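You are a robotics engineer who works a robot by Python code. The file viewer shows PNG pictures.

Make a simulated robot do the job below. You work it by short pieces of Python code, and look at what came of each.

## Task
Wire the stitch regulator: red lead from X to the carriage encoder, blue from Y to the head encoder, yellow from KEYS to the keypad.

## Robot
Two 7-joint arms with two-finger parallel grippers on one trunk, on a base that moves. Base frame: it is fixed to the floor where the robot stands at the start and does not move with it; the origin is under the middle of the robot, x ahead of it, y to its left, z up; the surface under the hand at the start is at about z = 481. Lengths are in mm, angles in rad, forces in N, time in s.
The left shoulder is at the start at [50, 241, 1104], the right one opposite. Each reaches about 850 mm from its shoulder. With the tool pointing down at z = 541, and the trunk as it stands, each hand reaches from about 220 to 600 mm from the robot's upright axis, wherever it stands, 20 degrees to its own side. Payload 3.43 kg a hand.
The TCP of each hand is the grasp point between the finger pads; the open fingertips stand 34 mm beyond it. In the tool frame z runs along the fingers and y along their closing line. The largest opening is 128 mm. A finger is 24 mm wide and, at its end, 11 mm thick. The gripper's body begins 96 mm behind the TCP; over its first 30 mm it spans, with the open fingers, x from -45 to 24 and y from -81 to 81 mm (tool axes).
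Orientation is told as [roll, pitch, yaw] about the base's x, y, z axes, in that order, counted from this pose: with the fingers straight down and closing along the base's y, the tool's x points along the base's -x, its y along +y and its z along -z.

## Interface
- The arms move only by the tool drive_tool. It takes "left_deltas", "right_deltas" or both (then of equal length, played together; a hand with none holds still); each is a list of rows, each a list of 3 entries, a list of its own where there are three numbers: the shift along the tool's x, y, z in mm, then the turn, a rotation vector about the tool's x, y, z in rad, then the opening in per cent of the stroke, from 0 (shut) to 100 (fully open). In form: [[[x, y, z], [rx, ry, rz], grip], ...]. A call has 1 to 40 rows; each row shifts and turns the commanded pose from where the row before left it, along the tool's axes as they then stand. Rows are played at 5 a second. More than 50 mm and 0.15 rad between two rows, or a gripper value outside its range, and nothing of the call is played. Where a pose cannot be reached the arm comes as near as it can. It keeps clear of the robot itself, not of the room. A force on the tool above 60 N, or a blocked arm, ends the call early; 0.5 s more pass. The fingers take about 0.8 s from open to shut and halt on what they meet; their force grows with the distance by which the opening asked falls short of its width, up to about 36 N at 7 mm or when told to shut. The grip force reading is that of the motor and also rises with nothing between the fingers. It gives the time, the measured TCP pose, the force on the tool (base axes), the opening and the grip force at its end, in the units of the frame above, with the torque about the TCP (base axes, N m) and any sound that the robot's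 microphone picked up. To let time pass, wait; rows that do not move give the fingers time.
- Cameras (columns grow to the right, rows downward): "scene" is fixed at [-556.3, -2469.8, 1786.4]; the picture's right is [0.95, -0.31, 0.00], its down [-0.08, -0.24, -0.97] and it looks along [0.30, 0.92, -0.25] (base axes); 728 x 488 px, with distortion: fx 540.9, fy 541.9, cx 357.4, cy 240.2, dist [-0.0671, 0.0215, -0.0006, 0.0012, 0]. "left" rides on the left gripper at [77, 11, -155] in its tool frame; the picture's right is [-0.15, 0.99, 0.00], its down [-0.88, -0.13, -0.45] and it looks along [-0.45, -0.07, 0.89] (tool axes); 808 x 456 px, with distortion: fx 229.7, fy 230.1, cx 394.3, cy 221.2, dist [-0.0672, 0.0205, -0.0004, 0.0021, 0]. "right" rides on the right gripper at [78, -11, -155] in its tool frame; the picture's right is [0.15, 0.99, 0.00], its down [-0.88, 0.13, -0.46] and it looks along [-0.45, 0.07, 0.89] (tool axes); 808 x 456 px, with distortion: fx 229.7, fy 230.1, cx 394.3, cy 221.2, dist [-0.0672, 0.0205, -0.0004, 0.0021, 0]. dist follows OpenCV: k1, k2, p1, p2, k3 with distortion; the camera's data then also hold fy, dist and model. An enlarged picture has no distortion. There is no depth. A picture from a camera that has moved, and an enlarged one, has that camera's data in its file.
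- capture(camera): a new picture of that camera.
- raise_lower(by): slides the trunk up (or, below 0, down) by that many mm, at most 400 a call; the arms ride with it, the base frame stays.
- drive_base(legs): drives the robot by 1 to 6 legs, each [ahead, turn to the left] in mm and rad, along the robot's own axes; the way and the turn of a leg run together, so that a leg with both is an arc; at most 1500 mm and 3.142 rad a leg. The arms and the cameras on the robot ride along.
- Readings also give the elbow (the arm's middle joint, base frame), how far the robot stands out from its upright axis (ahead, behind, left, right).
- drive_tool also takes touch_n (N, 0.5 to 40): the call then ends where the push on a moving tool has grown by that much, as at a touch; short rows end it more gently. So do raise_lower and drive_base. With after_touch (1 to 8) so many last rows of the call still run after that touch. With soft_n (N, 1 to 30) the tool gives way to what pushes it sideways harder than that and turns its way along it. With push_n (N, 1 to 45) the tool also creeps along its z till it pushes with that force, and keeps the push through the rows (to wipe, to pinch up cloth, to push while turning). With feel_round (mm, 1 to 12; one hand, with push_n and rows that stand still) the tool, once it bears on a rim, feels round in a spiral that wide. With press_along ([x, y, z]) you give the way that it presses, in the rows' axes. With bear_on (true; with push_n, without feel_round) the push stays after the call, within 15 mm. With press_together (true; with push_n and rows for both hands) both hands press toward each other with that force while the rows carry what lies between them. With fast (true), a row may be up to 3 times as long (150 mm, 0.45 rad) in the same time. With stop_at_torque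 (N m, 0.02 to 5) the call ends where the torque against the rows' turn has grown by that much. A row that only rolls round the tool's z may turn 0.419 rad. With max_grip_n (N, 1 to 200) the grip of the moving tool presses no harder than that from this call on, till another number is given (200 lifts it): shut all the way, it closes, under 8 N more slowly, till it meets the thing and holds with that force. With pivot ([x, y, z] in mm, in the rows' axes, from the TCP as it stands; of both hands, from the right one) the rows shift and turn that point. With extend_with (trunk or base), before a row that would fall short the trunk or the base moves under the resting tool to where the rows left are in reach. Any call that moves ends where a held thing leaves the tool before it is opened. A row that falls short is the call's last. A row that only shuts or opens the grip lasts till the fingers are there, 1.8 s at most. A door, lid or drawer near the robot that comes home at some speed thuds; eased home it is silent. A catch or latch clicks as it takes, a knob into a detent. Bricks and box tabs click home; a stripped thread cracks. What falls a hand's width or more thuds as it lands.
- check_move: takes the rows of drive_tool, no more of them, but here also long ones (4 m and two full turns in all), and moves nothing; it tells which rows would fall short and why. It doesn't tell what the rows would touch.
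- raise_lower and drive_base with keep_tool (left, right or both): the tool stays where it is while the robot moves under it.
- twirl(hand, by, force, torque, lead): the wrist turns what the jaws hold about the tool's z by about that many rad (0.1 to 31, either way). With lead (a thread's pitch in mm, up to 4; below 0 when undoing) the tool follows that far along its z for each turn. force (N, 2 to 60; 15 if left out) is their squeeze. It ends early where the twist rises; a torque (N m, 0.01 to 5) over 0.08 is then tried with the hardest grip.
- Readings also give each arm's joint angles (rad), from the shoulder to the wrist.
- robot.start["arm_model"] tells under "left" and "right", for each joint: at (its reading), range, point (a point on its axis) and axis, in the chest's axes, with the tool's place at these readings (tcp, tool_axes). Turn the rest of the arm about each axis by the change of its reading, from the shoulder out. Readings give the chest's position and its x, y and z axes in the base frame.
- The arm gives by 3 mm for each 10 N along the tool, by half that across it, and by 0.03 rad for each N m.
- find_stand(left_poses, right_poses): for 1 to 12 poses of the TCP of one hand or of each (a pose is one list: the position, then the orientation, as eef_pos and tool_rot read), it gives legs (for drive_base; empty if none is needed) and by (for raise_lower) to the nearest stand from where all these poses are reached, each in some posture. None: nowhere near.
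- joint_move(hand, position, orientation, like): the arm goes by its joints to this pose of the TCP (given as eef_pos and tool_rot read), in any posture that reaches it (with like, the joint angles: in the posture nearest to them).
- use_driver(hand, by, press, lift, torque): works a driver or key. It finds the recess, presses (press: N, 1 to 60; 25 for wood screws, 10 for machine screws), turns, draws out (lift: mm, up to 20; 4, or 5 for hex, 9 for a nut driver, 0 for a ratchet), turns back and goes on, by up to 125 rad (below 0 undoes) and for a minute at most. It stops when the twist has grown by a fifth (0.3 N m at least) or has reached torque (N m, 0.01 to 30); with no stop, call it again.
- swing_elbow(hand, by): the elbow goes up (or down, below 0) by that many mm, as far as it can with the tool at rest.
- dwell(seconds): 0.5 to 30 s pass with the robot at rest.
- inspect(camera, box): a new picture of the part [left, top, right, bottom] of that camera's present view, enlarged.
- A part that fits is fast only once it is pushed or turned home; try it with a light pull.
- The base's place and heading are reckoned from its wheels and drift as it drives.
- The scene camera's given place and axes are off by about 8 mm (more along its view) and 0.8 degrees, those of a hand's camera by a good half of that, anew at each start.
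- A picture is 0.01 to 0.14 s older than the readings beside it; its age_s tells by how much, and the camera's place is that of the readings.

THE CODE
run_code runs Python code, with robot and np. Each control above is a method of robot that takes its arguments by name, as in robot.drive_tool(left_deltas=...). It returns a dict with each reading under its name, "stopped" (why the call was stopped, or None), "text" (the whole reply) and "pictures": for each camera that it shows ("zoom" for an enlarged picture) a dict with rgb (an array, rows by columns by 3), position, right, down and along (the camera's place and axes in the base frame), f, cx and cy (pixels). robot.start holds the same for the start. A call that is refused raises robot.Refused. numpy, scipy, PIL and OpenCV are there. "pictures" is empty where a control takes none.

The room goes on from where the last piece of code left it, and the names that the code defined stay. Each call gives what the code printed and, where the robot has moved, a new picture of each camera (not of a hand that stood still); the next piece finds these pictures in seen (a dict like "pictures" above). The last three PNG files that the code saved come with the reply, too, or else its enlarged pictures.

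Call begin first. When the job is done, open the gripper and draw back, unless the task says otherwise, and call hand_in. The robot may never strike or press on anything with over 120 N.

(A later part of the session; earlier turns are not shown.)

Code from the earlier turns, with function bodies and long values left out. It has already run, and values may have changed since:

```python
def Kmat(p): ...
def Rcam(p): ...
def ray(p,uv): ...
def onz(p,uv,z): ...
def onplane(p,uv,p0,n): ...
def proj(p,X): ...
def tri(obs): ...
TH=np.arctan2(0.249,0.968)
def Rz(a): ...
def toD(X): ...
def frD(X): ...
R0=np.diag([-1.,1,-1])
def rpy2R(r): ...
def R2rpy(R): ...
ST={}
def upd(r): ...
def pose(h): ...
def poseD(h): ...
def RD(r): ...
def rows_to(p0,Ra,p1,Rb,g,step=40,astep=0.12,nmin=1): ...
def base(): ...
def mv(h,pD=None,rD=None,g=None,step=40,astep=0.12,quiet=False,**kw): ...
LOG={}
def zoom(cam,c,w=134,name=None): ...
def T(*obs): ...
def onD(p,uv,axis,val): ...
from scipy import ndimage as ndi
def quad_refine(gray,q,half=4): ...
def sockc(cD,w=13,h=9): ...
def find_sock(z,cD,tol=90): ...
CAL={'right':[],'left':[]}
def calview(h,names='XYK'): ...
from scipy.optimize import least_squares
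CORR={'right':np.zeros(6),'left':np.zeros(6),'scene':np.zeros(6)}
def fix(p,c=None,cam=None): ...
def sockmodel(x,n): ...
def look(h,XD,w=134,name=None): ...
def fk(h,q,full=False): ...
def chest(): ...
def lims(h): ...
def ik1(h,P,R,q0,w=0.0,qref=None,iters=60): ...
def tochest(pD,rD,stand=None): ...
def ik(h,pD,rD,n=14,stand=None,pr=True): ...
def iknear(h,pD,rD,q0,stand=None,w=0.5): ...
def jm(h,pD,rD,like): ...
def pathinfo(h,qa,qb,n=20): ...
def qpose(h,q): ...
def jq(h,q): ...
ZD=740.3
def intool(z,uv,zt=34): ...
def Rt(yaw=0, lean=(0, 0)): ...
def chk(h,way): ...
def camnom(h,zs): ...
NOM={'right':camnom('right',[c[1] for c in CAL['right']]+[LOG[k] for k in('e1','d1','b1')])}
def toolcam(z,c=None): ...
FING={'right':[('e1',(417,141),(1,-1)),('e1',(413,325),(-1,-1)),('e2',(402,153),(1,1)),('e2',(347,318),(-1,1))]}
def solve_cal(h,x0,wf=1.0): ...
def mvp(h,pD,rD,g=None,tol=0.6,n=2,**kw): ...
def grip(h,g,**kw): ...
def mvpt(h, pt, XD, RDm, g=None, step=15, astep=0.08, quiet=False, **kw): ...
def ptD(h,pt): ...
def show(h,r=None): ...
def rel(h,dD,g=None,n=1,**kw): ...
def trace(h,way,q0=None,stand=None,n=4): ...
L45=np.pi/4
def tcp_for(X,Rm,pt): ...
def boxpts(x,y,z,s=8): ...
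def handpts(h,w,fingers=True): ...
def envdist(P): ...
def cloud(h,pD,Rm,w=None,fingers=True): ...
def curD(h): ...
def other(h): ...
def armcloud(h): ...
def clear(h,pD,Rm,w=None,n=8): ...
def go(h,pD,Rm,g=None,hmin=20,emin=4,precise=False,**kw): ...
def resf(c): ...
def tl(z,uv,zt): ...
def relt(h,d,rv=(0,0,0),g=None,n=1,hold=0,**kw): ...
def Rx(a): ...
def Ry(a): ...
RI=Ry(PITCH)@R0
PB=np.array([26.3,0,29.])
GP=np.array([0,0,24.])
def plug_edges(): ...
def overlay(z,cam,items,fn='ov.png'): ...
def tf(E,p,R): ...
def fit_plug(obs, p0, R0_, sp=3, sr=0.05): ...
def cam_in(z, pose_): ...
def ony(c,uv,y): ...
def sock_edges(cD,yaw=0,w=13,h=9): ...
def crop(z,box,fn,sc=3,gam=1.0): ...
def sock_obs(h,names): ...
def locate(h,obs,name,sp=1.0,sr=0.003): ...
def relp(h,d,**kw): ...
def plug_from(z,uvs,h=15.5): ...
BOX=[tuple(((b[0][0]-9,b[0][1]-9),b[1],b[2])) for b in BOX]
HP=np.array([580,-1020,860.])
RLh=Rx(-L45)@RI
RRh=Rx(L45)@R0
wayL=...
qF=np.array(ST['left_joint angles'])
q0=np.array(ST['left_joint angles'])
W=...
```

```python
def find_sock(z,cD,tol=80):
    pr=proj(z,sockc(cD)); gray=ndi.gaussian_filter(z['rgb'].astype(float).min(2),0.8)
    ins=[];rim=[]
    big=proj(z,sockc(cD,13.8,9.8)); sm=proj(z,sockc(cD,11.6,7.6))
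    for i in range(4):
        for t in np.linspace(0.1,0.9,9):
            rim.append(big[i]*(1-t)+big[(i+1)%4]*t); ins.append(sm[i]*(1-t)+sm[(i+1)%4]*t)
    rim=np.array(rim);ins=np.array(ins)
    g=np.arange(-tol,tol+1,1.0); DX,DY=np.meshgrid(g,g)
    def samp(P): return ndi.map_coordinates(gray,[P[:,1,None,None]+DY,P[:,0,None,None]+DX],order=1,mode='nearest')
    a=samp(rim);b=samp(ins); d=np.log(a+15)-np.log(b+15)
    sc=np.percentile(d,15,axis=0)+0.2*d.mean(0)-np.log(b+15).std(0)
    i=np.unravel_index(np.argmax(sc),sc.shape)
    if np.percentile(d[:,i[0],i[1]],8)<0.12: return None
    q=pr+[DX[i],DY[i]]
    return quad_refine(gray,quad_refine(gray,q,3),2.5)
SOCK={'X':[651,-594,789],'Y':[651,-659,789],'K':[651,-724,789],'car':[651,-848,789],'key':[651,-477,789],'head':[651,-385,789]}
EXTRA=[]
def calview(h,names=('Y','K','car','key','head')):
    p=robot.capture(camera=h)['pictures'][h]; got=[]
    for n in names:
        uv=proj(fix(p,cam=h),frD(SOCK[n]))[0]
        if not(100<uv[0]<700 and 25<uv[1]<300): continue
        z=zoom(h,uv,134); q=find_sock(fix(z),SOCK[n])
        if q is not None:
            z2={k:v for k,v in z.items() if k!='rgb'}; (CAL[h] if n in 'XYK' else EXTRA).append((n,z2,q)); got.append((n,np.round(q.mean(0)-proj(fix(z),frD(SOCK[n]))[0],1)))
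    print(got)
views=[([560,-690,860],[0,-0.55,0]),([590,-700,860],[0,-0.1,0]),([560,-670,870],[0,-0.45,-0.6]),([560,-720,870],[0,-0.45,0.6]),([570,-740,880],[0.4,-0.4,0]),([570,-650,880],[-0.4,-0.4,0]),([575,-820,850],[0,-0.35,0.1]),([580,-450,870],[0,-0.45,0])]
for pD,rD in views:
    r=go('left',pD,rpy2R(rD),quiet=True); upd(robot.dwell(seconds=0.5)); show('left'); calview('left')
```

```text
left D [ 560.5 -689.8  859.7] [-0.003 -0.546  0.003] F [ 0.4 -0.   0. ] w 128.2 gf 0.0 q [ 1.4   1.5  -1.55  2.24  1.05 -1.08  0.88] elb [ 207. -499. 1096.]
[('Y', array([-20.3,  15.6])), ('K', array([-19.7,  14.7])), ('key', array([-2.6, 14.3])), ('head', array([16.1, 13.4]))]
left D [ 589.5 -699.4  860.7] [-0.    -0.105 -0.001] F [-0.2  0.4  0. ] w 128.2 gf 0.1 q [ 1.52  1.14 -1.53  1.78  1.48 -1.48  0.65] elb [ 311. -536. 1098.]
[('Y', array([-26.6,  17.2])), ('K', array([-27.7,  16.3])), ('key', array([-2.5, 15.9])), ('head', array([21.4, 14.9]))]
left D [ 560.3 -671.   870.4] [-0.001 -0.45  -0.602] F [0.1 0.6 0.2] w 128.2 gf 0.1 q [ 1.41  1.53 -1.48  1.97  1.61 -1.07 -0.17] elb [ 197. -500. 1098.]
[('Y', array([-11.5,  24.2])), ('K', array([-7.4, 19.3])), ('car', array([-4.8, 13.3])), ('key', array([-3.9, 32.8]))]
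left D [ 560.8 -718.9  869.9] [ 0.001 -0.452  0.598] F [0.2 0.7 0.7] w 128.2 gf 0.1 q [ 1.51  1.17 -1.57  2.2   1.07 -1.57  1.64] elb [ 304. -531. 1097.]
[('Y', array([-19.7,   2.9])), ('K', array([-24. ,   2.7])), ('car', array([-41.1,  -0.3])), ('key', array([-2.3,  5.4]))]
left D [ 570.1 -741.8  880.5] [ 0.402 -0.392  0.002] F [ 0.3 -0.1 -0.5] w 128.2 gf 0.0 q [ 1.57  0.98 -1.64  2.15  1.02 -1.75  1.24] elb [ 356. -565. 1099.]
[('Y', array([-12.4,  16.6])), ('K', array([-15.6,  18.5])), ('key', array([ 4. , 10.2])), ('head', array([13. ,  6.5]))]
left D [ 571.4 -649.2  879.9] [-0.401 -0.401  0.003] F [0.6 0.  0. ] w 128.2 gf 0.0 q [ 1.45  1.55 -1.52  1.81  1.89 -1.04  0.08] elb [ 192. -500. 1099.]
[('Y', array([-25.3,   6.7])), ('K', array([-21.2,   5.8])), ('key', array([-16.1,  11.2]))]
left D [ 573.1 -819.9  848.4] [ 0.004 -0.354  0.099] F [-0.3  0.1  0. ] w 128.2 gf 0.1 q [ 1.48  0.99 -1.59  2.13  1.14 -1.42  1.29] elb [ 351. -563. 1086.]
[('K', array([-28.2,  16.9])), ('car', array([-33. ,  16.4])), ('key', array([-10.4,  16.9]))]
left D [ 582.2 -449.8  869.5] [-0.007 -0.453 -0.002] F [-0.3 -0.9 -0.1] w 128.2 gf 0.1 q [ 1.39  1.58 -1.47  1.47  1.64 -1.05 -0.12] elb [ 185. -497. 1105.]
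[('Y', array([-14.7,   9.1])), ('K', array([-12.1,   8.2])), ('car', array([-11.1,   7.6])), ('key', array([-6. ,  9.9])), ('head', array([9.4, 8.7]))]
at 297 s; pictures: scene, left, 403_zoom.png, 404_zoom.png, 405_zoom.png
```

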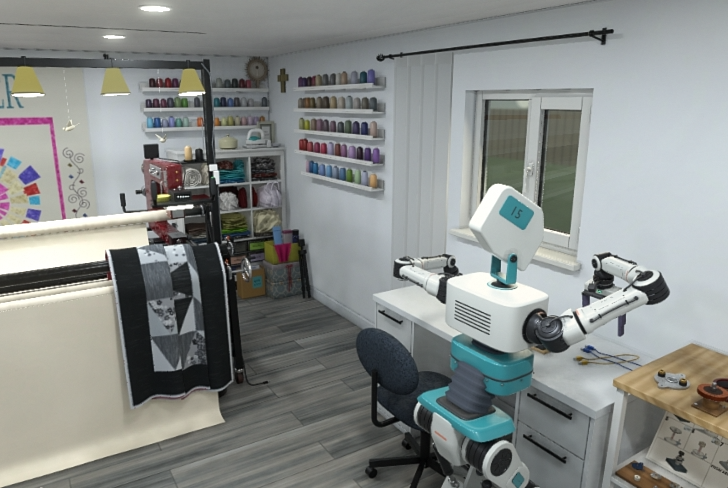

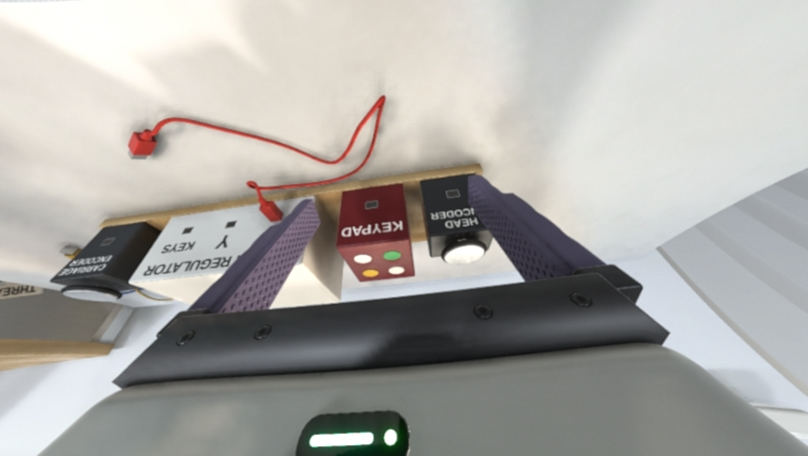

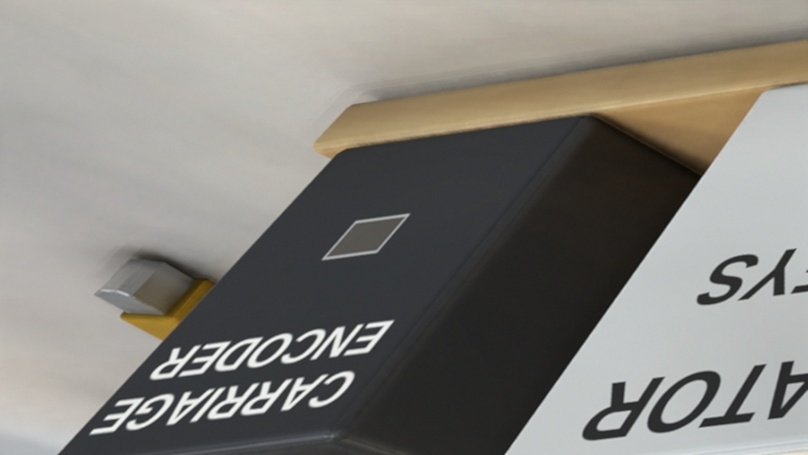

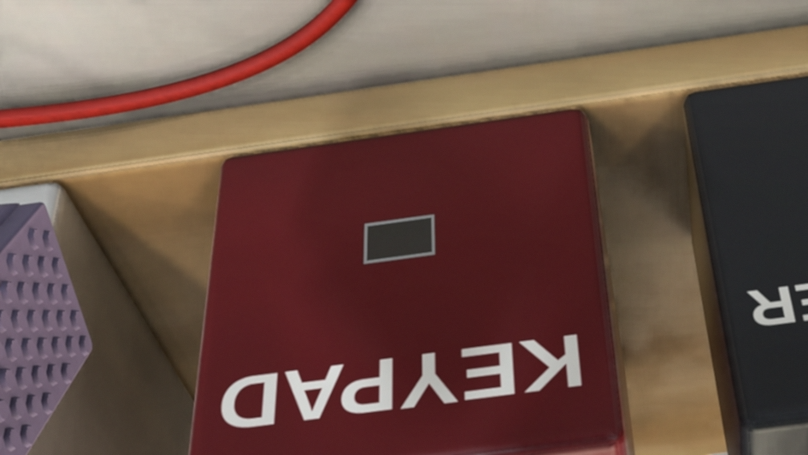

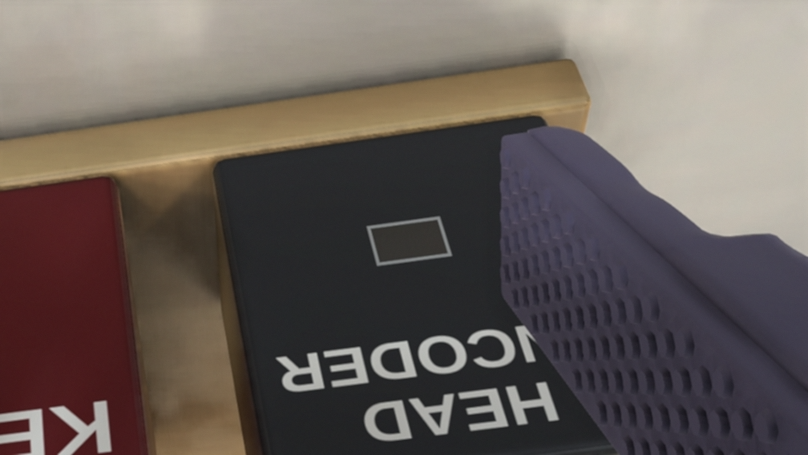

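```python
NAMES=['Y','K','car','key','head']
OBS=CAL['left']+EXTRA
print(camnom('left',[o[1] for o in OBS]))
keys=[]
for n,z,q in OBS:
    k=tuple(z['position'])
    if k not in keys: keys.append(k)
def smod(x,n):
    i=NAMES.index(n); c=x[9+3*i:12+3*i]; return np.array([frD(c+Rz(x[6])@np.array([0,a*x[7]/2,b*x[8]/2])) for a,b in[(1,1),(-1,1),(-1,-1),(1,-1)]])
def res(x):
    c=x[:6]; o=[]
    for n,z,q in OBS:
        i=keys.index(tuple(z['position'])); o.append((proj(fix(z,c+x[24+6*i:30+6*i]),smod(x,n))-q).ravel()/0.7)
    o+=[(proj(toolcam(LOG[k],c),[a*11.875,b*64.9,34])[0]-uv)/3 for k,uv,(a,b) in FING['left']]
    dYK=Rz(-x[6])@(x[9:12]-x[12:15])
    o+=[c[:3]/[4,4,8],c[3:]/0.007,(x[24:].reshape(-1,6)/[.6,.6,.6,.002,.002,.002]).ravel(),(dYK-[0,65,0])/0.1]
    return np.concatenate(o)
x0=np.r_[CORR['left'],0,13,9,np.ravel([SOCK[n] for n in NAMES]),np.zeros(6*len(keys))]
xs=np.r_[1,1,1,.01,.01,.01,.01,1,1,np.ones(15),np.tile([1,1,1,.01,.01,.01],len(keys))]
s=least_squares(res,x0,x_scale=xs,loss='soft_l1',f_scale=2)
sd=np.sqrt(np.diag(np.linalg.inv(s.jac.T@s.jac)))
print('cost',2*s.cost,len(s.fun)-len(s.x)); print('cam',s.x[:3],s.x[3:6]*1e3,sd[:6],'yaw,size',s.x[6:9],sd[6:9])
for i,n in enumerate(NAMES): print(n,s.x[9+3*i:12+3*i],sd[9+3*i:12+3*i])
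print(s.x[24:].reshape(-1,6)*[1,1,1,1e3,1e3,1e3])
for k,uv,ab in FING['left']: print(onplane(toolcam(LOG[k],s.x[:6]),uv,[0,0,34],[0,0,1]),end=' ')
```

```text
cam in tool [  77.854   11.246 -156.719] [0.775 0.976 0.74 ]
(array([  77.854,   11.246, -156.719]), array([[-0.147,  0.989,  0.   ],
       [-0.881, -0.131, -0.456],
       [-0.451, -0.067,  0.89 ]]))
cost 83.45394891349987 241
cam [ 3.409 -0.138 11.057] [ 4.945 -1.24   0.607] [0.444 0.396 0.46  0.002 0.002 0.002] yaw,size [-0.001 12.948  8.926] [0.003 0.032 0.035]
Y [ 652.514 -664.12   791.064] [0.489 0.36  0.495]
K [ 652.481 -729.126  791.06 ] [0.498 0.365 0.497]
car [ 652.398 -854.098  791.032] [0.677 0.462 0.58 ]
key [ 652.45  -479.048  791.277] [0.742 0.429 0.604]
head [ 652.453 -384.043  791.379] [0.988 0.624 0.735]
[[-0.366 -0.101  0.387 -0.241  0.297  0.032]
 [ 0.404 -0.187  0.478 -0.209 -0.223  0.755]
 [-0.833  0.105 -1.246  0.017  0.387  0.981]
 [-0.394  0.176  0.288  0.713  0.855  0.049]
 [-0.455 -0.125  0.371 -0.52   0.619  0.124]
 [ 0.201  0.443  0.116  1.136 -0.183 -1.3  ]
 [ 0.322 -0.32  -0.479 -0.854 -0.989  0.096]
 [ 0.081  0.409 -0.231  1.217  1.428 -0.152]]
[ 11.683 -65.006  34.   ] [-11.804 -65.091  34.   ] [11.773 64.783 34.   ] [-11.707  64.928  34.   ]
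at 297 s; pictures: none, as the robot has not moved
```

```python
def viatool(z):
    p,R=z['tool']; P,Q=NOM[z['cam']]; q=dict(z); q['position']=p+R@P; q['right'],q['down'],q['along']=Q@R.T; return q
OBS=[(n,viatool(z),q) for n,z,q in CAL['left']+EXTRA]
keys=[]
for n,z,q in OBS:
    k=tuple(z['position'])
    if k not in keys: keys.append(k)
s=least_squares(res,s.x,x_scale=xs,loss='soft_l1',f_scale=2)
print('cost',2*s.cost,'cam',s.x[:3],s.x[3:6]*1e3,'yaw,size',s.x[6:9])
for i,n in enumerate(NAMES): SOCK[n]=s.x[9+3*i:12+3*i].copy(); print(n,SOCK[n])
CORR['left']=s.x[:6].copy(); BY=s.x[6]; SOCK['X']=SOCK['Y']+[0,65,0]
def W_(z): return fix(viatool(z))
r=go('left',[560,-600,880],Ry(-0.3)@R0,quiet=True)
r=go('left',[555,-722,850],Rt(1.57),g=40,precise=True)
z=look('left',[555,-720,750],134,'m1')
```

```text
cost 86.48653039040336 cam [ 4.03  -0.516 10.929] [ 6.608  1.245 -0.239] yaw,size [-0.003 12.944  8.92 ]
Y [ 653.496 -664.13   789.639]
K [ 653.336 -729.132  789.635]
car [ 652.953 -854.048  789.658]
key [ 653.785 -479.099  789.857]
head [ 653.953 -384.194  789.969]
left D [ 554.7 -722.   850.6] [-0.005  0.003  1.574] F [-0.1 -0.3 -0.5] w 51.1 gf 0.2 q [ 1.38  1.13 -1.4   1.85  1.49 -1.58  2.29] elb [ 316. -538. 1084.]
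at 303 s; pictures: scene, left, 414_zoom.png
```

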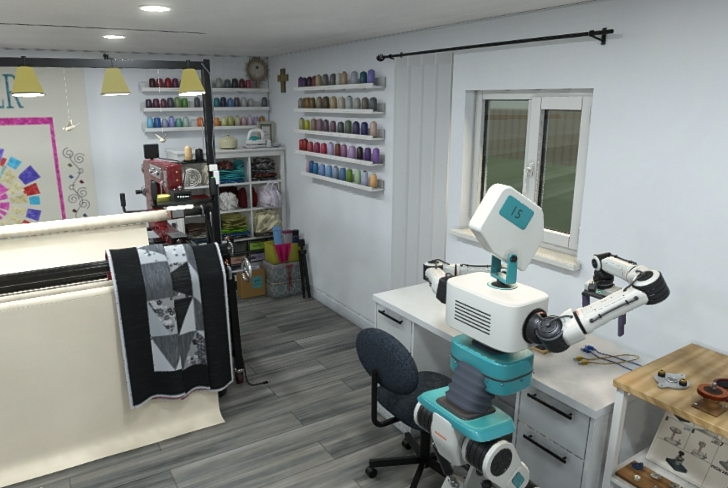

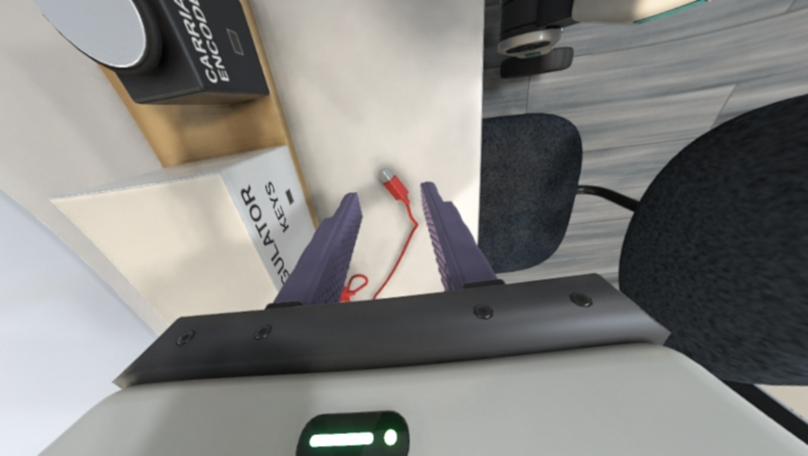

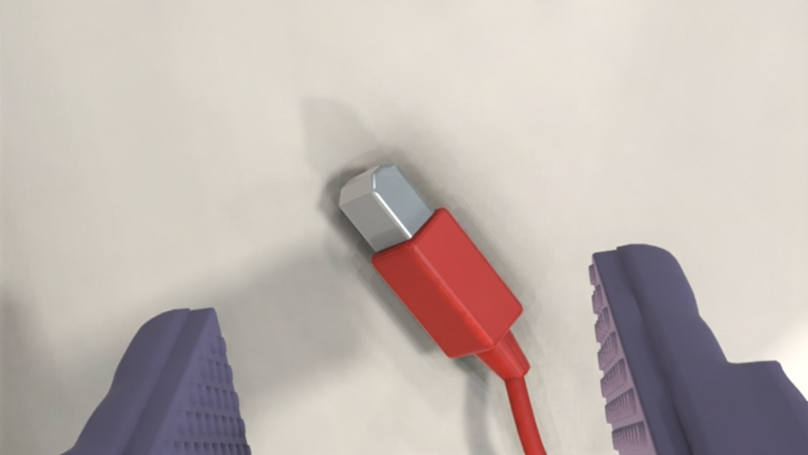

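```python
def Dcam(z):
    c=W_(z); q=dict(c); q['position']=toD(c['position']); q['right'],q['down'],q['along']=Rcam(c)@Rz(TH); return q
BL=25.0
def plug_edges():
    E=[]
    def box(x0,x1,y,z):
        V=np.array([[a,b,c] for a in(x0,x1) for b in(-y,y) for c in(-z,z)],float)
        for i in range(8):
            for j in range(i+1,8):
                if (V[i]!=V[j]).sum()==1: E.append((V[i],V[j]))
    box(-BL,0,8,6); box(0,10,6,4); box(12.5,12.51,6,1.5)
    return E
BODY=np.array([[a,b,c] for a in(-BL,0) for b in(-8,8) for c in(-6,6)],float)
def fit_desk(obs,yaw,roll,c0):
    # plug frame = Rz(yaw) Ry(pitch) Rx(roll); roll 0 = flat. obs: (z, model point, uv)
    cams={id(z):Dcam(z) for z,m,uv in obs}
    def Rm(x): return Rz(x[3])@Ry(x[4])@Rx(x[5])
    def res(x):
        low=(BODY@Rm(x).T+x[:3])[:,2].min()
        return np.concatenate([(proj(cams[id(z)],x[:3]+Rm(x)@np.array(m,float))[0]-uv)/2 for z,m,uv in obs]+[[(low-ZD)/0.3,x[4]/0.1]])
    s=least_squares(res,np.r_[c0,yaw,0,roll],x_scale=[1,1,1,.01,.01,.01])
    print('front',s.x[:3],'yaw,pitch,roll',s.x[3:],'res',(s.fun[:-2]*2).round(0))
    z=obs[0][0]; overlay(z,cams[id(z)],[(tf(plug_edges(),s.x[:3],Rm(s.x)),'yellow')])
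    return s.x[:3],Rm(s.x),s.x[3:]
z=LOG['m1']
pB,RB,eB=fit_desk([(z,(0,8,-6),(411,241)),(z,(0,8,6),(443,207)),(z,(-BL,8,6),(525,309)),(z,(-BL,8,-6),(494,348)),(z,(0,-8,-6),(370,259)),(z,(-BL,-8,-6),(449,360))],-1.1,2.3,[560,-730,750])
print(RB)
```

```text
front [ 558.025 -720.6    750.148] yaw,pitch,roll [-1.054  0.045  2.325] res [-3.  3.  5. -4.  4. -2. -2.  1. -4.  2. -2.  0.]
[[ 0.494 -0.579 -0.649]
 [-0.868 -0.367 -0.333]
 [-0.045  0.728 -0.684]]
at 303 s; pictures: ov.png
```

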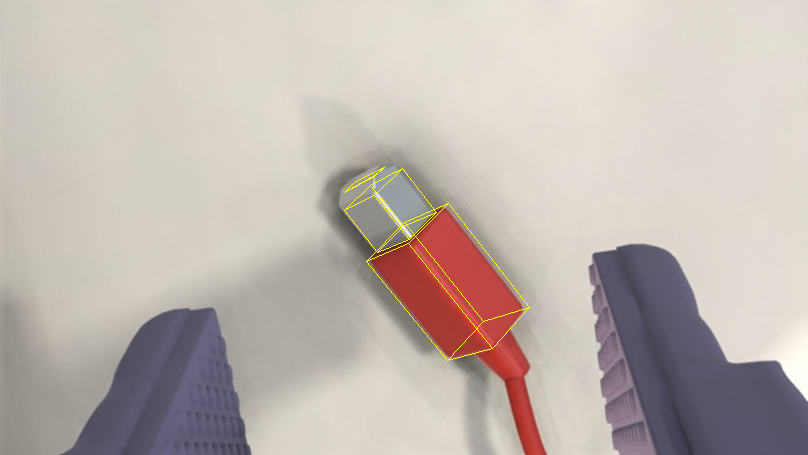

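```python
HP=np.array([580,-1020,880.])
RLf=Rx(-np.pi/2)@R0; RRf=Rx(np.pi/2)@R0
Rg=Rz(eB[0])@Rx(0.436)@R0
cg=pB+RB@np.array([-15,0,0]); tg=tcp_for(cg,Rg,[0,0,33.0]); print(cg,tg,(cloud('left',tg,Rg,24)[:,2]).min())
trace('left',[([555,-722,850],Rt(1.57)),([555,-722,850],Rt(0)),(tg,Rg),([570,-850,860],Rt(-0.5)),(tcp_for(HP,RLf,[0,0,30]),RLf),(tcp_for(HP,RLh,GP),RLh)])
trace('right',[([560,-1209,1030],RI),([600,-1150,900],Rx(0.8)@R0),(tcp_for(HP,RRf,PB),RRf),(tcp_for(HP,RRh,PB),RRh)])
r=go('left',[550,-715,850],Rt(0),g=19,quiet=True)
r=go('left',tg-35*Rg[:,2],Rg,precise=True)
z=look('left',cg,110,'m2')
c=Dcam(z); overlay(z,c,[(tf(plug_edges(),pB,RB),'yellow')])
```

```text
[ 550.62  -707.573  750.819] [ 538.504 -714.46   780.732] 740.1996345270255
left [ 555. -722.  850.] [0.   0.   1.57] q [ 1.48  1.12 -1.52  1.84  1.52 -1.55  2.3 ] err 0.0 elb [ 318. -538. 1093.]
left [ 555. -722.  850.] [0. 0. 0.] q [ 1.51  1.12 -1.55  1.84  1.53 -1.54  0.73] err 0.0 elb [ 318. -538. 1096.]
left [ 539. -714.  781.] [ 0.44  0.   -1.05] q [ 1.08  1.22 -1.43  2.2   0.8  -1.41  0.03] err 0.0 elb [ 278. -524. 1049.]
left [ 570. -850.  860.] [ 0.   0.  -0.5] q [ 1.61  0.79 -1.65  1.81  1.58 -1.51  0.53] err 0.0 elb [ 398. -604. 1113.]
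left [ 580. -990.  880.] [-1.57  0.    0.  ] q [ 0.37  0.4  -0.28  1.49  2.   -1.34  0.18] err 0.0 elb [ 288. -694.  844.]
left [  574. -1004.   896.] [-0.8  -0.18  0.18] q [ 0.88  0.76 -0.89  2.03  1.34 -1.11  1.13] err 0.0 elb [ 354. -606.  966.]
right [  560. -1209.  1030.] [ 0.   -0.25  0.  ] q [ 2.06  0.72 -1.65  1.92  1.77 -1.58  1.19] err 0.0 elb [  378. -1480.  1221.]
right [  600. -1150.   900.] [0.8 0.  0. ] q [ 1.08  0.79 -1.02  1.66  1.85 -1.25  0.69] err 0.0 elb [  367. -1501.  1008.]
right [  606. -1049.   880.] [1.57 0.   0.  ] q [ 0.5   0.28 -0.41  1.36  1.95 -1.26  0.17] err 0.0 elb [  320. -1370.   851.]
right [  606. -1041.   901.] [0.79 0.   0.  ] q [ 1.12  0.51 -1.04  1.59  1.64 -1.22  0.9 ] err 0.0 elb [  415. -1427.   992.]
left D [ 527.5 -720.7  812.3] [ 0.442  0.004 -1.053] F [-0.4  0.7 -0.2] w 24.0 gf 0.2 q [ 1.37  1.24 -1.66  2.29  0.89 -1.44  0.09] elb [ 284. -519. 1078.]
at 311 s; pictures: scene, left, ov.png
```

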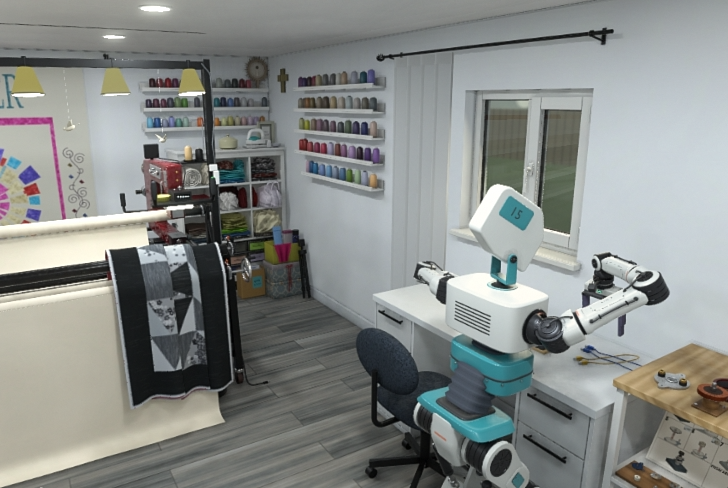

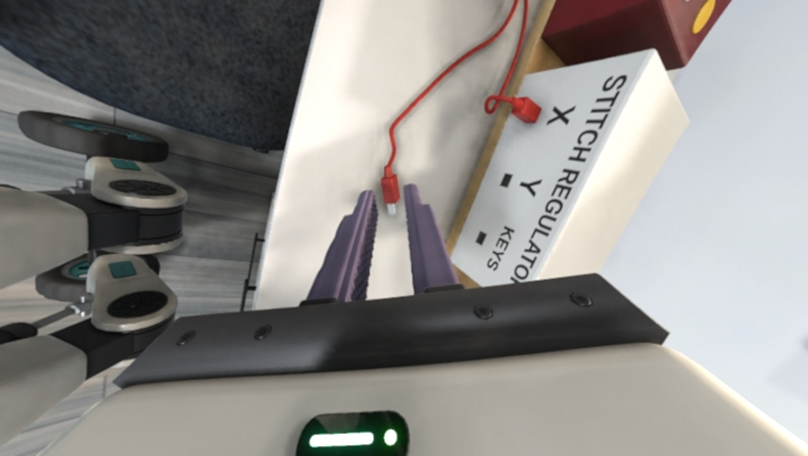

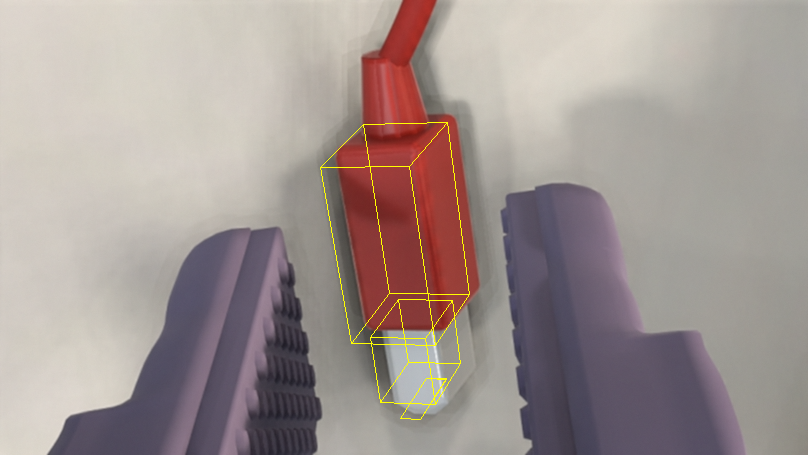

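```python
r=relt('left',[1.7,1.6,0])
r=relt('left',[0,0,26],n=6)
r=relt('left',[0,0,10],n=10,touch_n=2.5)
r=relt('left',[0,0,-1.0])
z=look('left',cg,110,'m3')
r=grip('left',0,max_grip_n=25)
r=rel('left',[0,0,30],n=4)
z=zoom('left',(392,205),110,'m4')
```

```text
left D [ 526.2 -718.8  812. ] [ 0.442  0.003 -1.053] F [ 0.3 -0.8 -0.3] w 24.0 gf 0.1 q [ 1.38  1.25 -1.66  2.29  0.9  -1.43  0.08] elb [ 278. -522. 1082.]
left D [ 535.7 -712.6  788.9] [ 0.442  0.004 -1.053] F [ 0.   0.1 -0.3] w 24.0 gf 0.2 q [ 1.33  1.23 -1.68  2.23  0.84 -1.37  0.08] elb [ 286. -524. 1074.]
left D [ 538.4 -711.3  780.7] [ 0.442  0.004 -1.053] F [0.6 0.3 0.3] w 24.0 gf 0.0 q [ 1.31  1.23 -1.69  2.2   0.83 -1.35  0.07] elb [ 288. -524. 1071.]
left D [ 538.4 -711.3  780.7] [ 0.442  0.004 -1.053] F [ 0.1  0.5 -0.6] w 23.9 gf 0.0 q [ 1.31  1.23 -1.69  2.2   0.83 -1.35  0.07] elb [ 288. -524. 1071.]
left D [ 538.3 -710.6  782.5] [ 0.444  0.005 -1.05 ] F [1.2 0.7 2.4] w 12.4 gf 23.7 q [ 1.31  1.23 -1.69  2.21  0.82 -1.35  0.08] elb [ 288. -524. 1071.]
left D [ 538.8 -711.6  811.7] [ 0.441  0.004 -1.053] F [-0.9  0.  -0.7] w 11.8 gf 22.1 q [ 1.36  1.25 -1.64  2.24  0.9  -1.41  0.04] elb [ 280. -523. 1078.]
at 318 s; pictures: scene, left, 430_zoom.png, 433_zoom.png
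```

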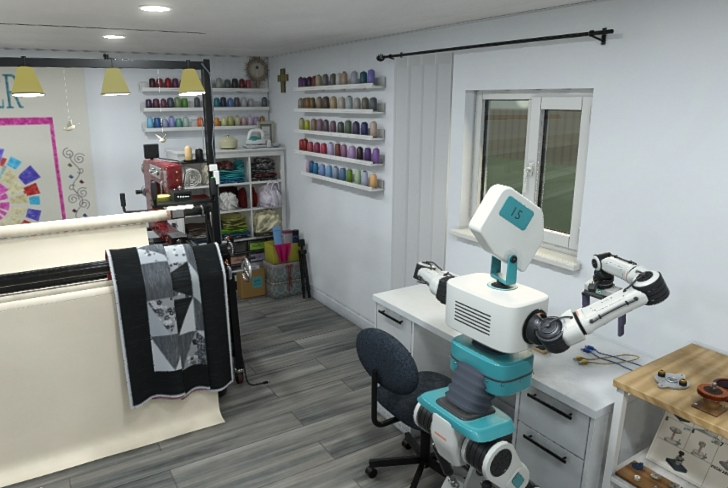

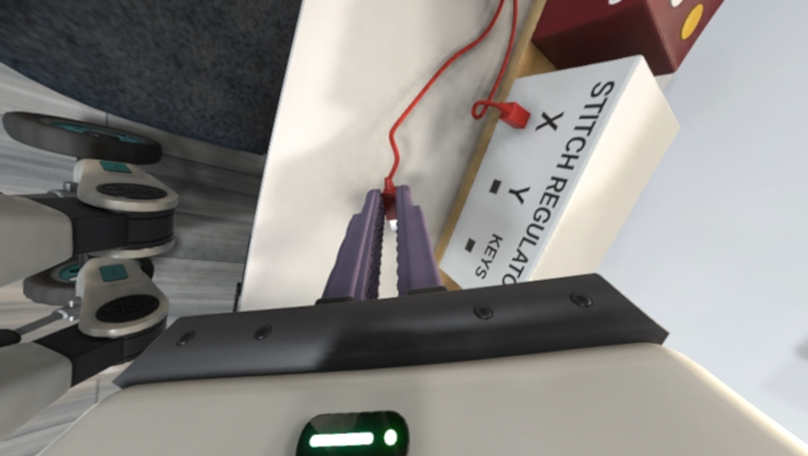

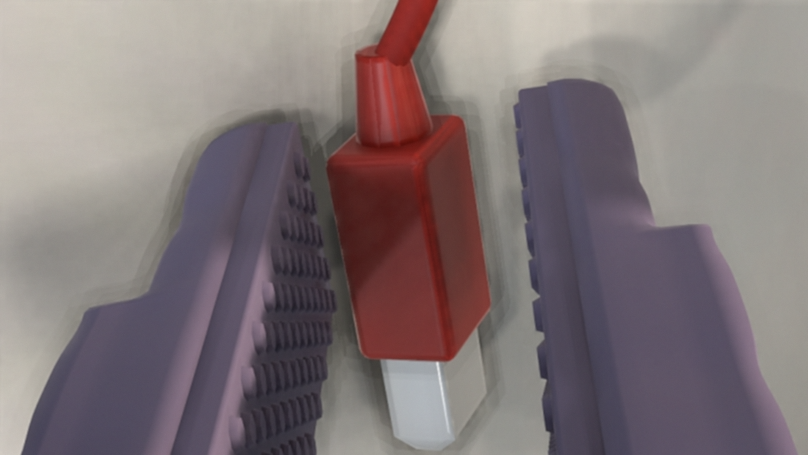

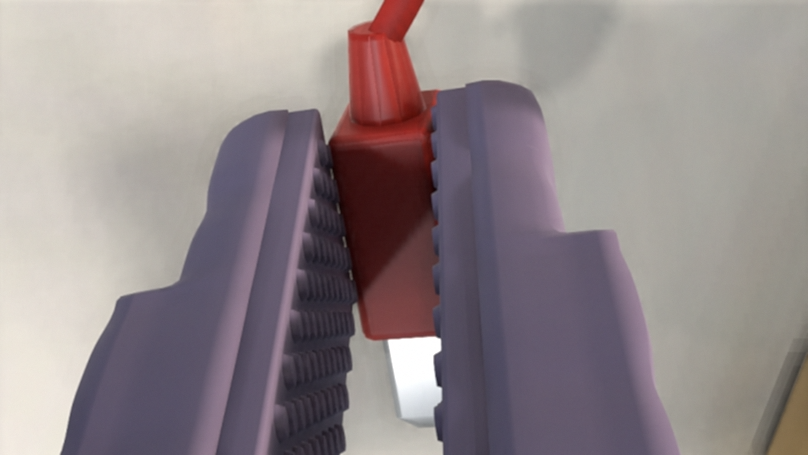

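```python
BOX[5]=((480,1050),(-2200,-1298),(0,862)); BOX.append(((500,1050),(-2200,-1375),(0,950)))
PFs=np.array([-15,0,32.5])
HF=np.array([590,-975,1000.])
r=go('right',[590,-1200,1040],Rx(0.9)@R0,g=20,quiet=True)
r=go('left',[560,-830,880],Rt(-0.6),step=15,astep=0.08,quiet=True)
r=go('left',[570,-900,950],Rx(-0.8)@R0,step=15,astep=0.08,touch_n=4)
```

```text
left D [ 570.6 -900.6  950.1] [-0.802  0.    -0.003] F [-1.3 -0.6 -0.8] w 11.4 gf 20.8 q [ 1.23  1.03 -1.12  1.78  2.04 -1.23  0.66] elb [ 334. -553. 1061.]
at 328 s; pictures: scene, right, left
```

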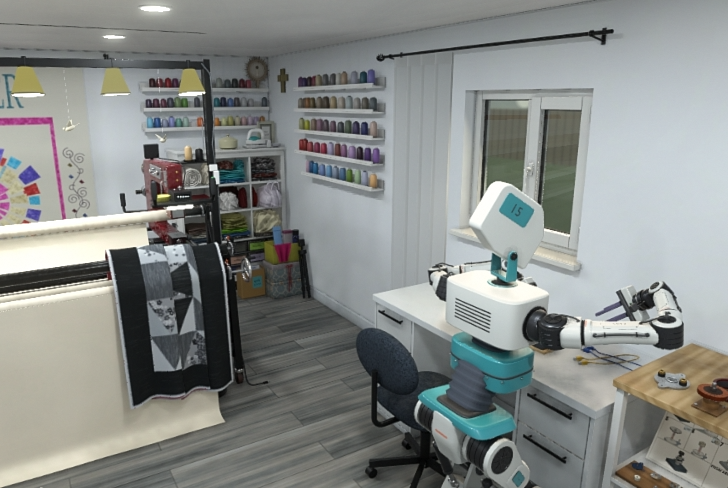

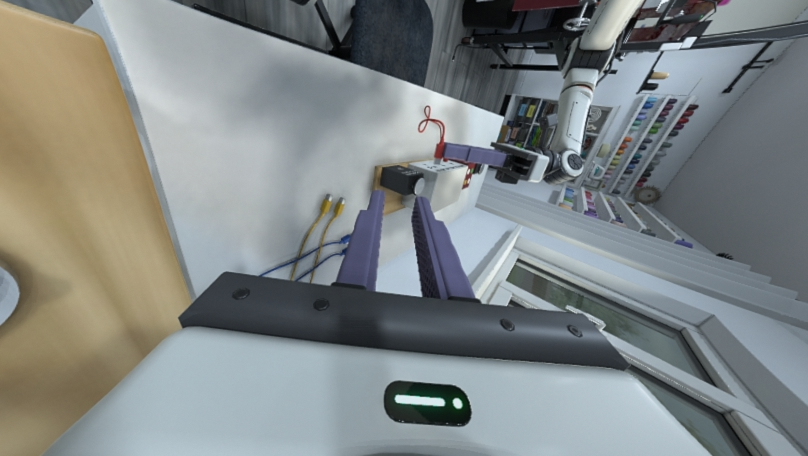

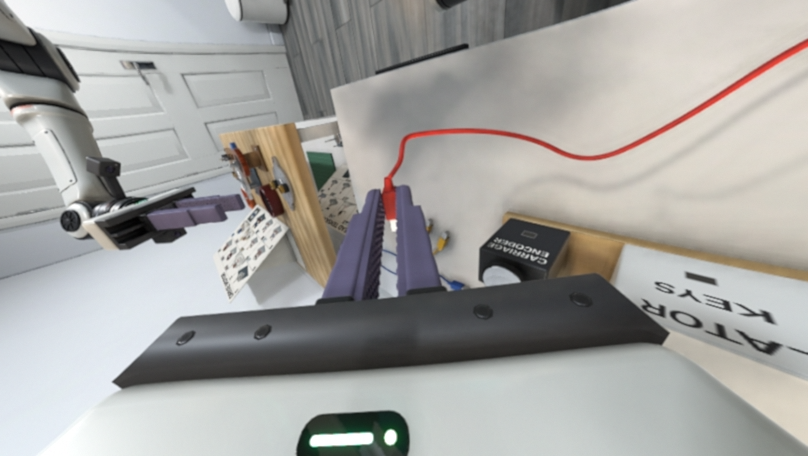

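```python
HF=np.array([590,-955,985.])
r=go('left',tcp_for(HF,RLf,PFs),RLf,step=15,astep=0.07,touch_n=3)
r=mvp('left',tcp_for(HF,RLf,PFs),RLf)
PN=np.array([13.3,0,28.])   # plug front-face centre in the nose-holding hand
tg=tcp_for(HF,RRf,PN); print(clear('right',tg,RRf,w=26))
r=go('right',tg-45*RRf[:,2],RRf,precise=True,hmin=10)
z=look('right',HF,134,'n1'); z=look('left',HF,134,'n2')
```

```text
left D [ 576.7 -923.   984.6] [-1.566  0.005 -0.001] F [ 0.4  0.1 -0.8] w 11.4 gf 21.2 q [ 0.72  0.96 -0.8   1.63  2.67 -1.09  0.05] elb [ 298. -563.  984.]
left D [ 574.1 -923.2  984. ] [-1.567  0.004  0.001] F [-0.5 -0.1 -1. ] w 11.4 gf 21.2 q [ 0.66  0.92 -0.7   1.63  2.6  -1.11  0.11] elb [ 296. -568.  967.]
(np.float64(5.144078051916575), array([213.545, 213.543, 440.256, 120.606, 163.7  ,  80.777, 523.626, 322.7  ,  68.514]))
right D [  603.8 -1027.2   985. ] [ 1.573 -0.001 -0.004] F [ 0.1 -0.4 -0.3] w 26.0 gf 0.0 q [ 0.92  0.62 -1.01  1.57  2.5  -0.81  0.17] elb [  376. -1458.   955.]
at 337 s; pictures: scene, right, left, 451_zoom.png, 453_zoom.png
```

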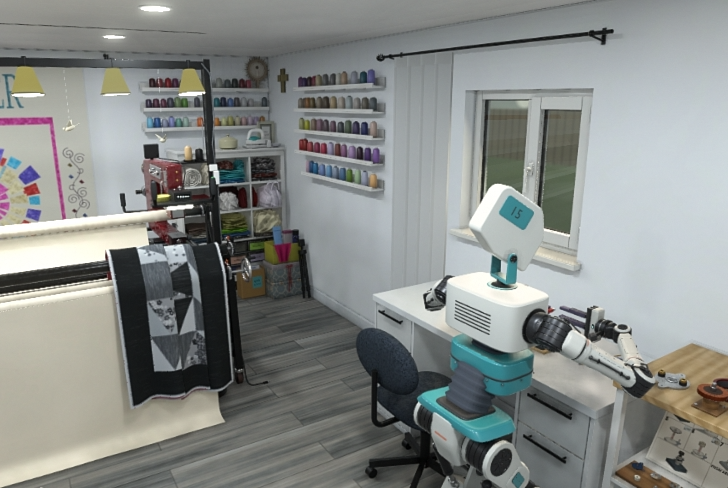

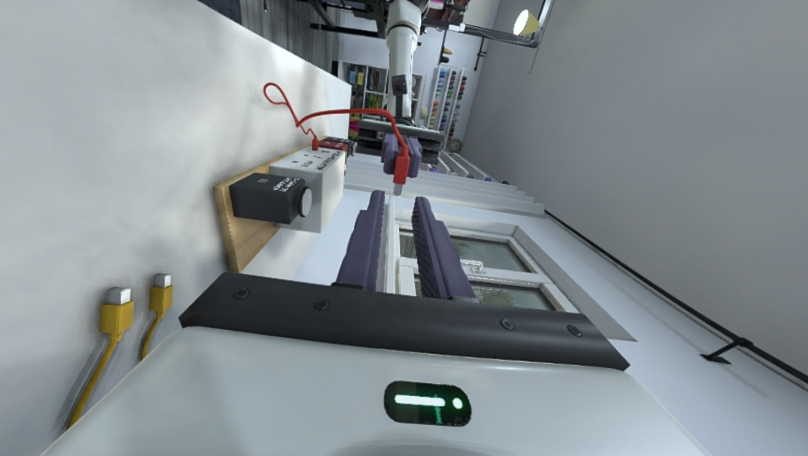

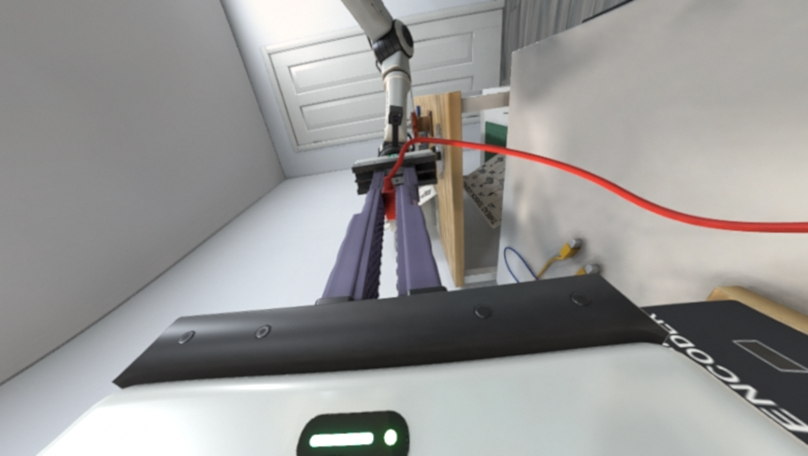

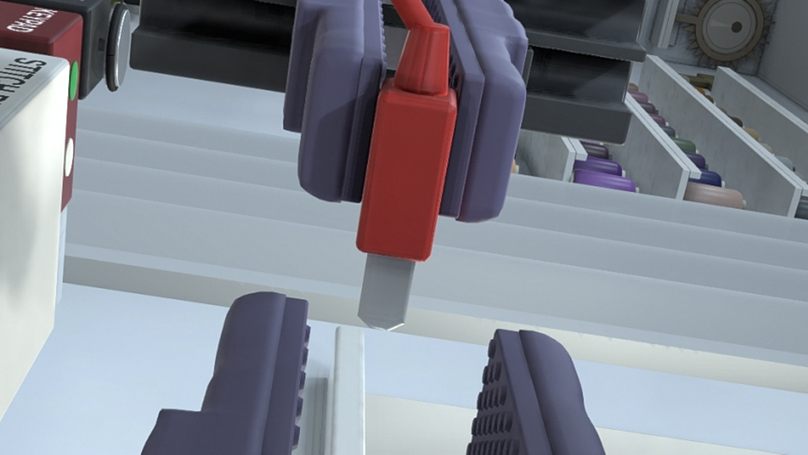

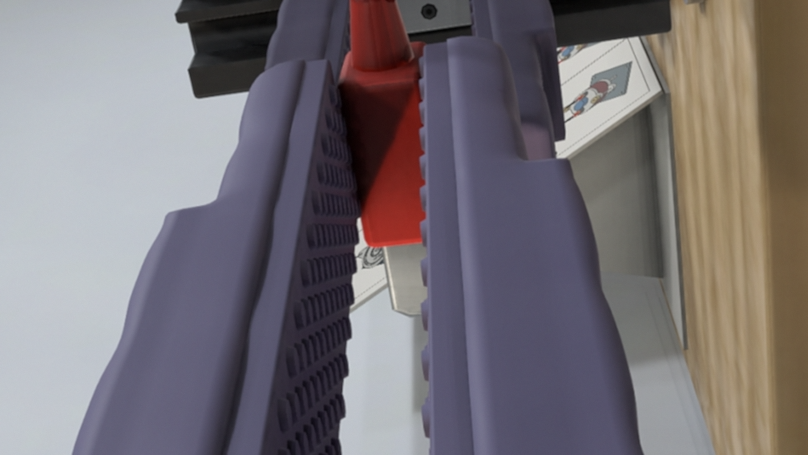

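```python
z1,z2=LOG['n1'],LOG['n2']; c1,c2=Dcam(z1),Dcam(z2)
obs=[(c1,(0,-8,-6),(355,251)),(c1,(0,-8,6),(431,262)),(c1,(-BL,-8,-6),(377,96)),(c1,(-BL,-8,6),(458,107)),(c1,(12.5,-6,0),(382,330)),(c2,(0,8,6),(364,248)),(c2,(-BL,8,6),(338,84)),(c2,(12.5,6,0),(408,315))]
pf,Rf=fit_plug(obs,ptD('left',PFs),np.eye(3),sp=2,sr=0.05); print(pf)
pr,Rr=curD('right'); inr=Rr.T@(pf-pr); print('in right',inr,'move',inr-PN)
overlay(z1,c1,[(tf(plug_edges(),pf,Rf),'yellow')])
d=inr-PN
r=relt('right',[d[0],d[1],0])
r=relt('right',[0,0,d[2]],n=15,touch_n=3)
z=look('right',HF,110,'n3')
```

```text
fit d [ 1.753 -6.23   0.549  0.029 -0.033  0.031] res [ 1.8  2.3  0.1  0.8 -0.3  0.4 -2.7 -0.2  2.  -4.7 -2.8  0.5 -1.1  1.2  4.9 -1.2]
[ 590.943 -962.159  984.466]
in right [13.139 -0.665 65.005] move [-0.161 -0.665 37.005]
right D [  604.1 -1026.9   984.4] [ 1.573 -0.001 -0.006] F [ 0.4 -0.4  0.5] w 26.0 gf 0.0 q [ 0.92  0.62 -1.01  1.57  2.5  -0.81  0.17] elb [  377. -1457.   958.]
right D [ 603.4 -989.6  985.3] [ 1.573 -0.001  0.003] F [0.1 0.8 0.7] w 26.0 gf 0.0 q [ 0.94  0.53 -1.04  1.54  2.45 -0.76  0.2 ] elb [  389. -1432.   952.]
at 342 s; pictures: scene, right, ov.png
```

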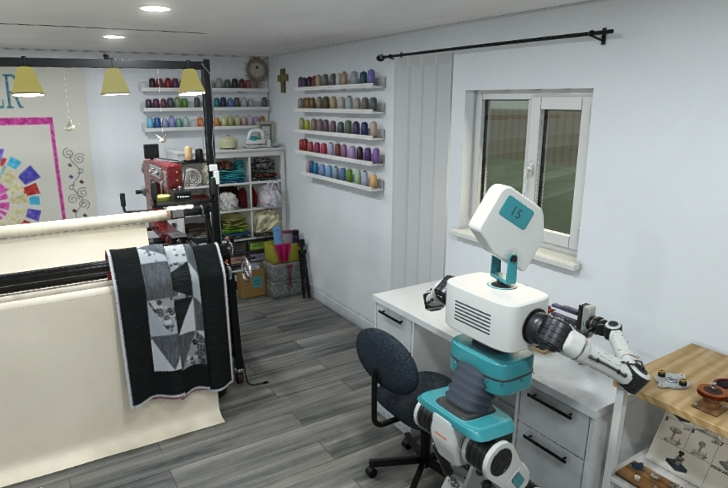

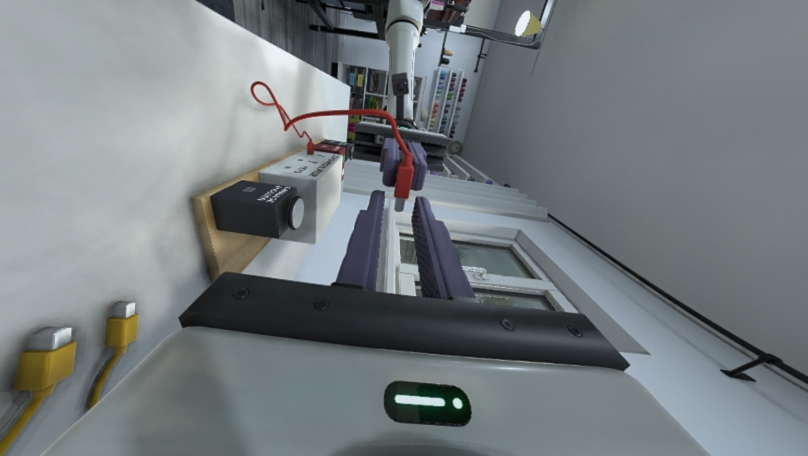

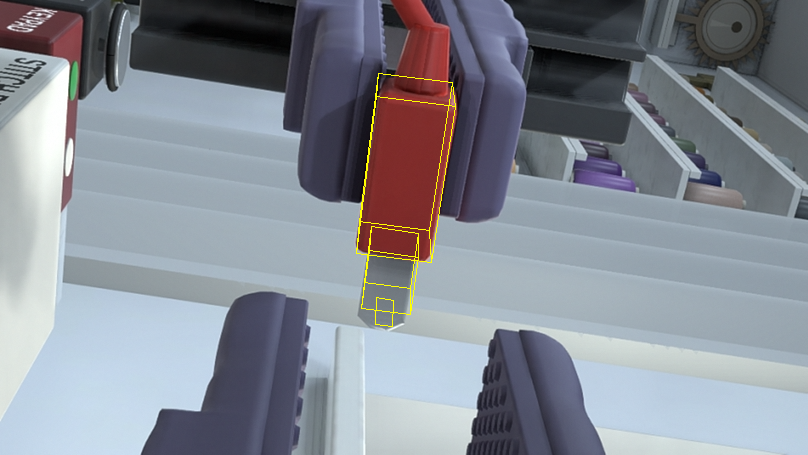

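```python
z=LOG['n3']; c3=Dcam(z); overlay(z,c3,[(tf(plug_edges(),pf,Rf),'yellow')],'ov.png')
z=look('left',HF,134,'n4'); c4=Dcam(z); pr,Rr=curD('right')
def finger_edges(w):
    E=[]
    for s_ in(1,-1):
        y=s_*(w/2+1); E+=[(np.array([a,y,34.]),np.array([a,y,0.])) for a in(-12,12)]+[(np.array([-12,y,34.]),np.array([12,y,34.]))]
    return E
overlay(z,c4,[(tf(plug_edges(),pf,Rf),'yellow'),(tf(finger_edges(26),pr,Rr),'cyan')],'ov2.png')
```

```text
at 342 s; pictures: ov.png, ov2.png
```

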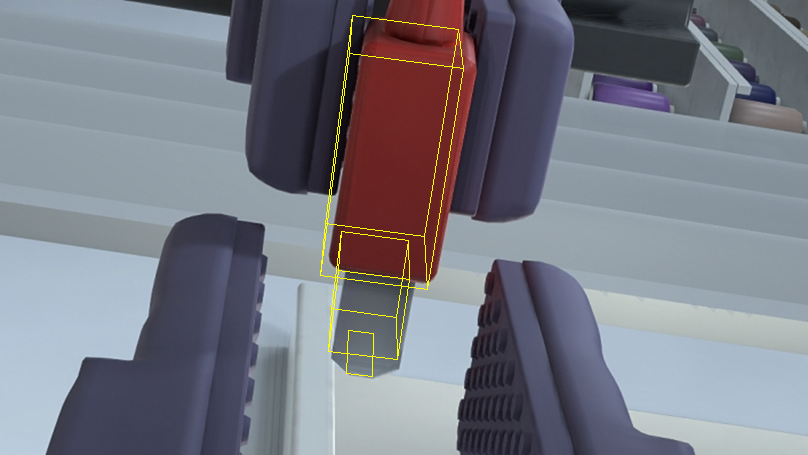

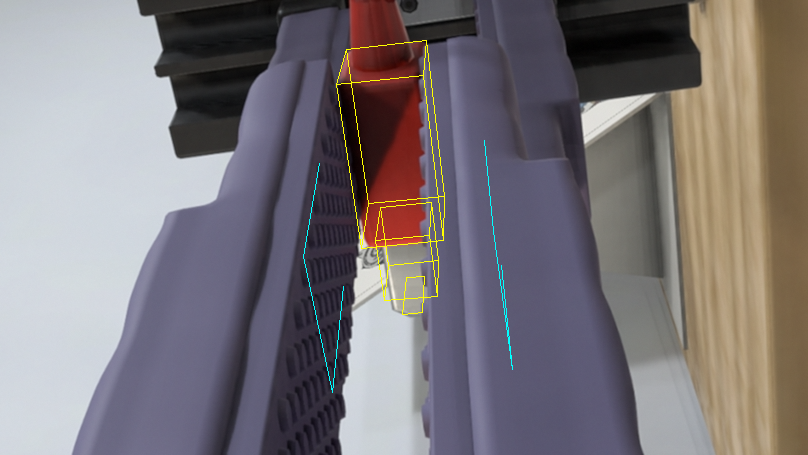

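```python
r=relt('right',[0,0.8,2.0])
r=grip('right',0,max_grip_n=32); show('left')
r=grip('left',24)
r=relt('left',[4,0,-50],n=4)
z=zoom('right',(402,185),110,'n5')
HP=np.array([580,-990,900.])
r=go('left',[540,-830,990],Rx(-1.1)@R0,quiet=True,hmin=10)
r=go('right',tcp_for(HP,RRh,[25.5,0,27]),RRh,step=15,astep=0.07,precise=True)
tg=tcp_for(HP-[4.5,0,0],RLh,GP)
r=go('left',tg-45*RLh[:,2],RLh,precise=True,hmin=10)
z=look('left',HP,134,'o1'); z=look('right',HP,134,'o2')
```

```text
right D [ 604.3 -987.   986.8] [ 1.573 -0.003  0.003] F [ 0.1  0.7 -0.3] w 26.0 gf 0.0 q [ 0.95  0.52 -1.04  1.54  2.45 -0.76  0.2 ] elb [  387. -1432.   951.]
right D [ 604.6 -987.   985.7] [ 1.574 -0.001  0.004] F [ 0.6 -0.4  0.4] w 7.2 gf 32.2 q [ 0.95  0.52 -1.04  1.54  2.45 -0.76  0.21] elb [  387. -1432.   951.]
left D [ 574.2 -923.5  983.8] [-1.573 -0.003  0.001] F [ 0.3 -0.1  0.7] w 11.3 gf 20.6 q [ 0.67  0.93 -0.7   1.64  2.61 -1.11  0.11] elb [ 299. -569.  962.]
left D [ 574.2 -923.6  983.7] [-1.573 -0.003  0.001] F [-0.9 -0.6  0. ] w 30.3 gf 0.0 q [ 0.67  0.93 -0.7   1.64  2.61 -1.11  0.11] elb [ 298. -569.  964.]
left D [ 570.7 -870.9  986. ] [-1.573 -0.003  0.001] F [-0.4  0.5  1.1] w 30.3 gf 0.0 q [ 0.53  0.92 -0.46  1.58  2.54 -1.28  0.16] elb [ 279. -568.  949.]
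right D [  604.4 -1009.2   919.3] [ 0.789 -0.002 -0.004] F [-0.4  0.2  0.3] w 7.0 gf 31.2 q [ 1.49  0.51 -1.53  1.57  1.96 -0.9   0.89] elb [  441. -1427.  1087.]
left D [ 558.5 -943.6  947.1] [-0.802 -0.174  0.182] F [-0.8  0.5 -1.2] w 30.3 gf 0.0 q [ 0.92  0.97 -0.78  2.11  1.58 -1.14  1.06] elb [ 322. -560. 1007.]
at 356 s; pictures: scene, right, left, 466_zoom.png, 479_zoom.png, 481_zoom.png
```

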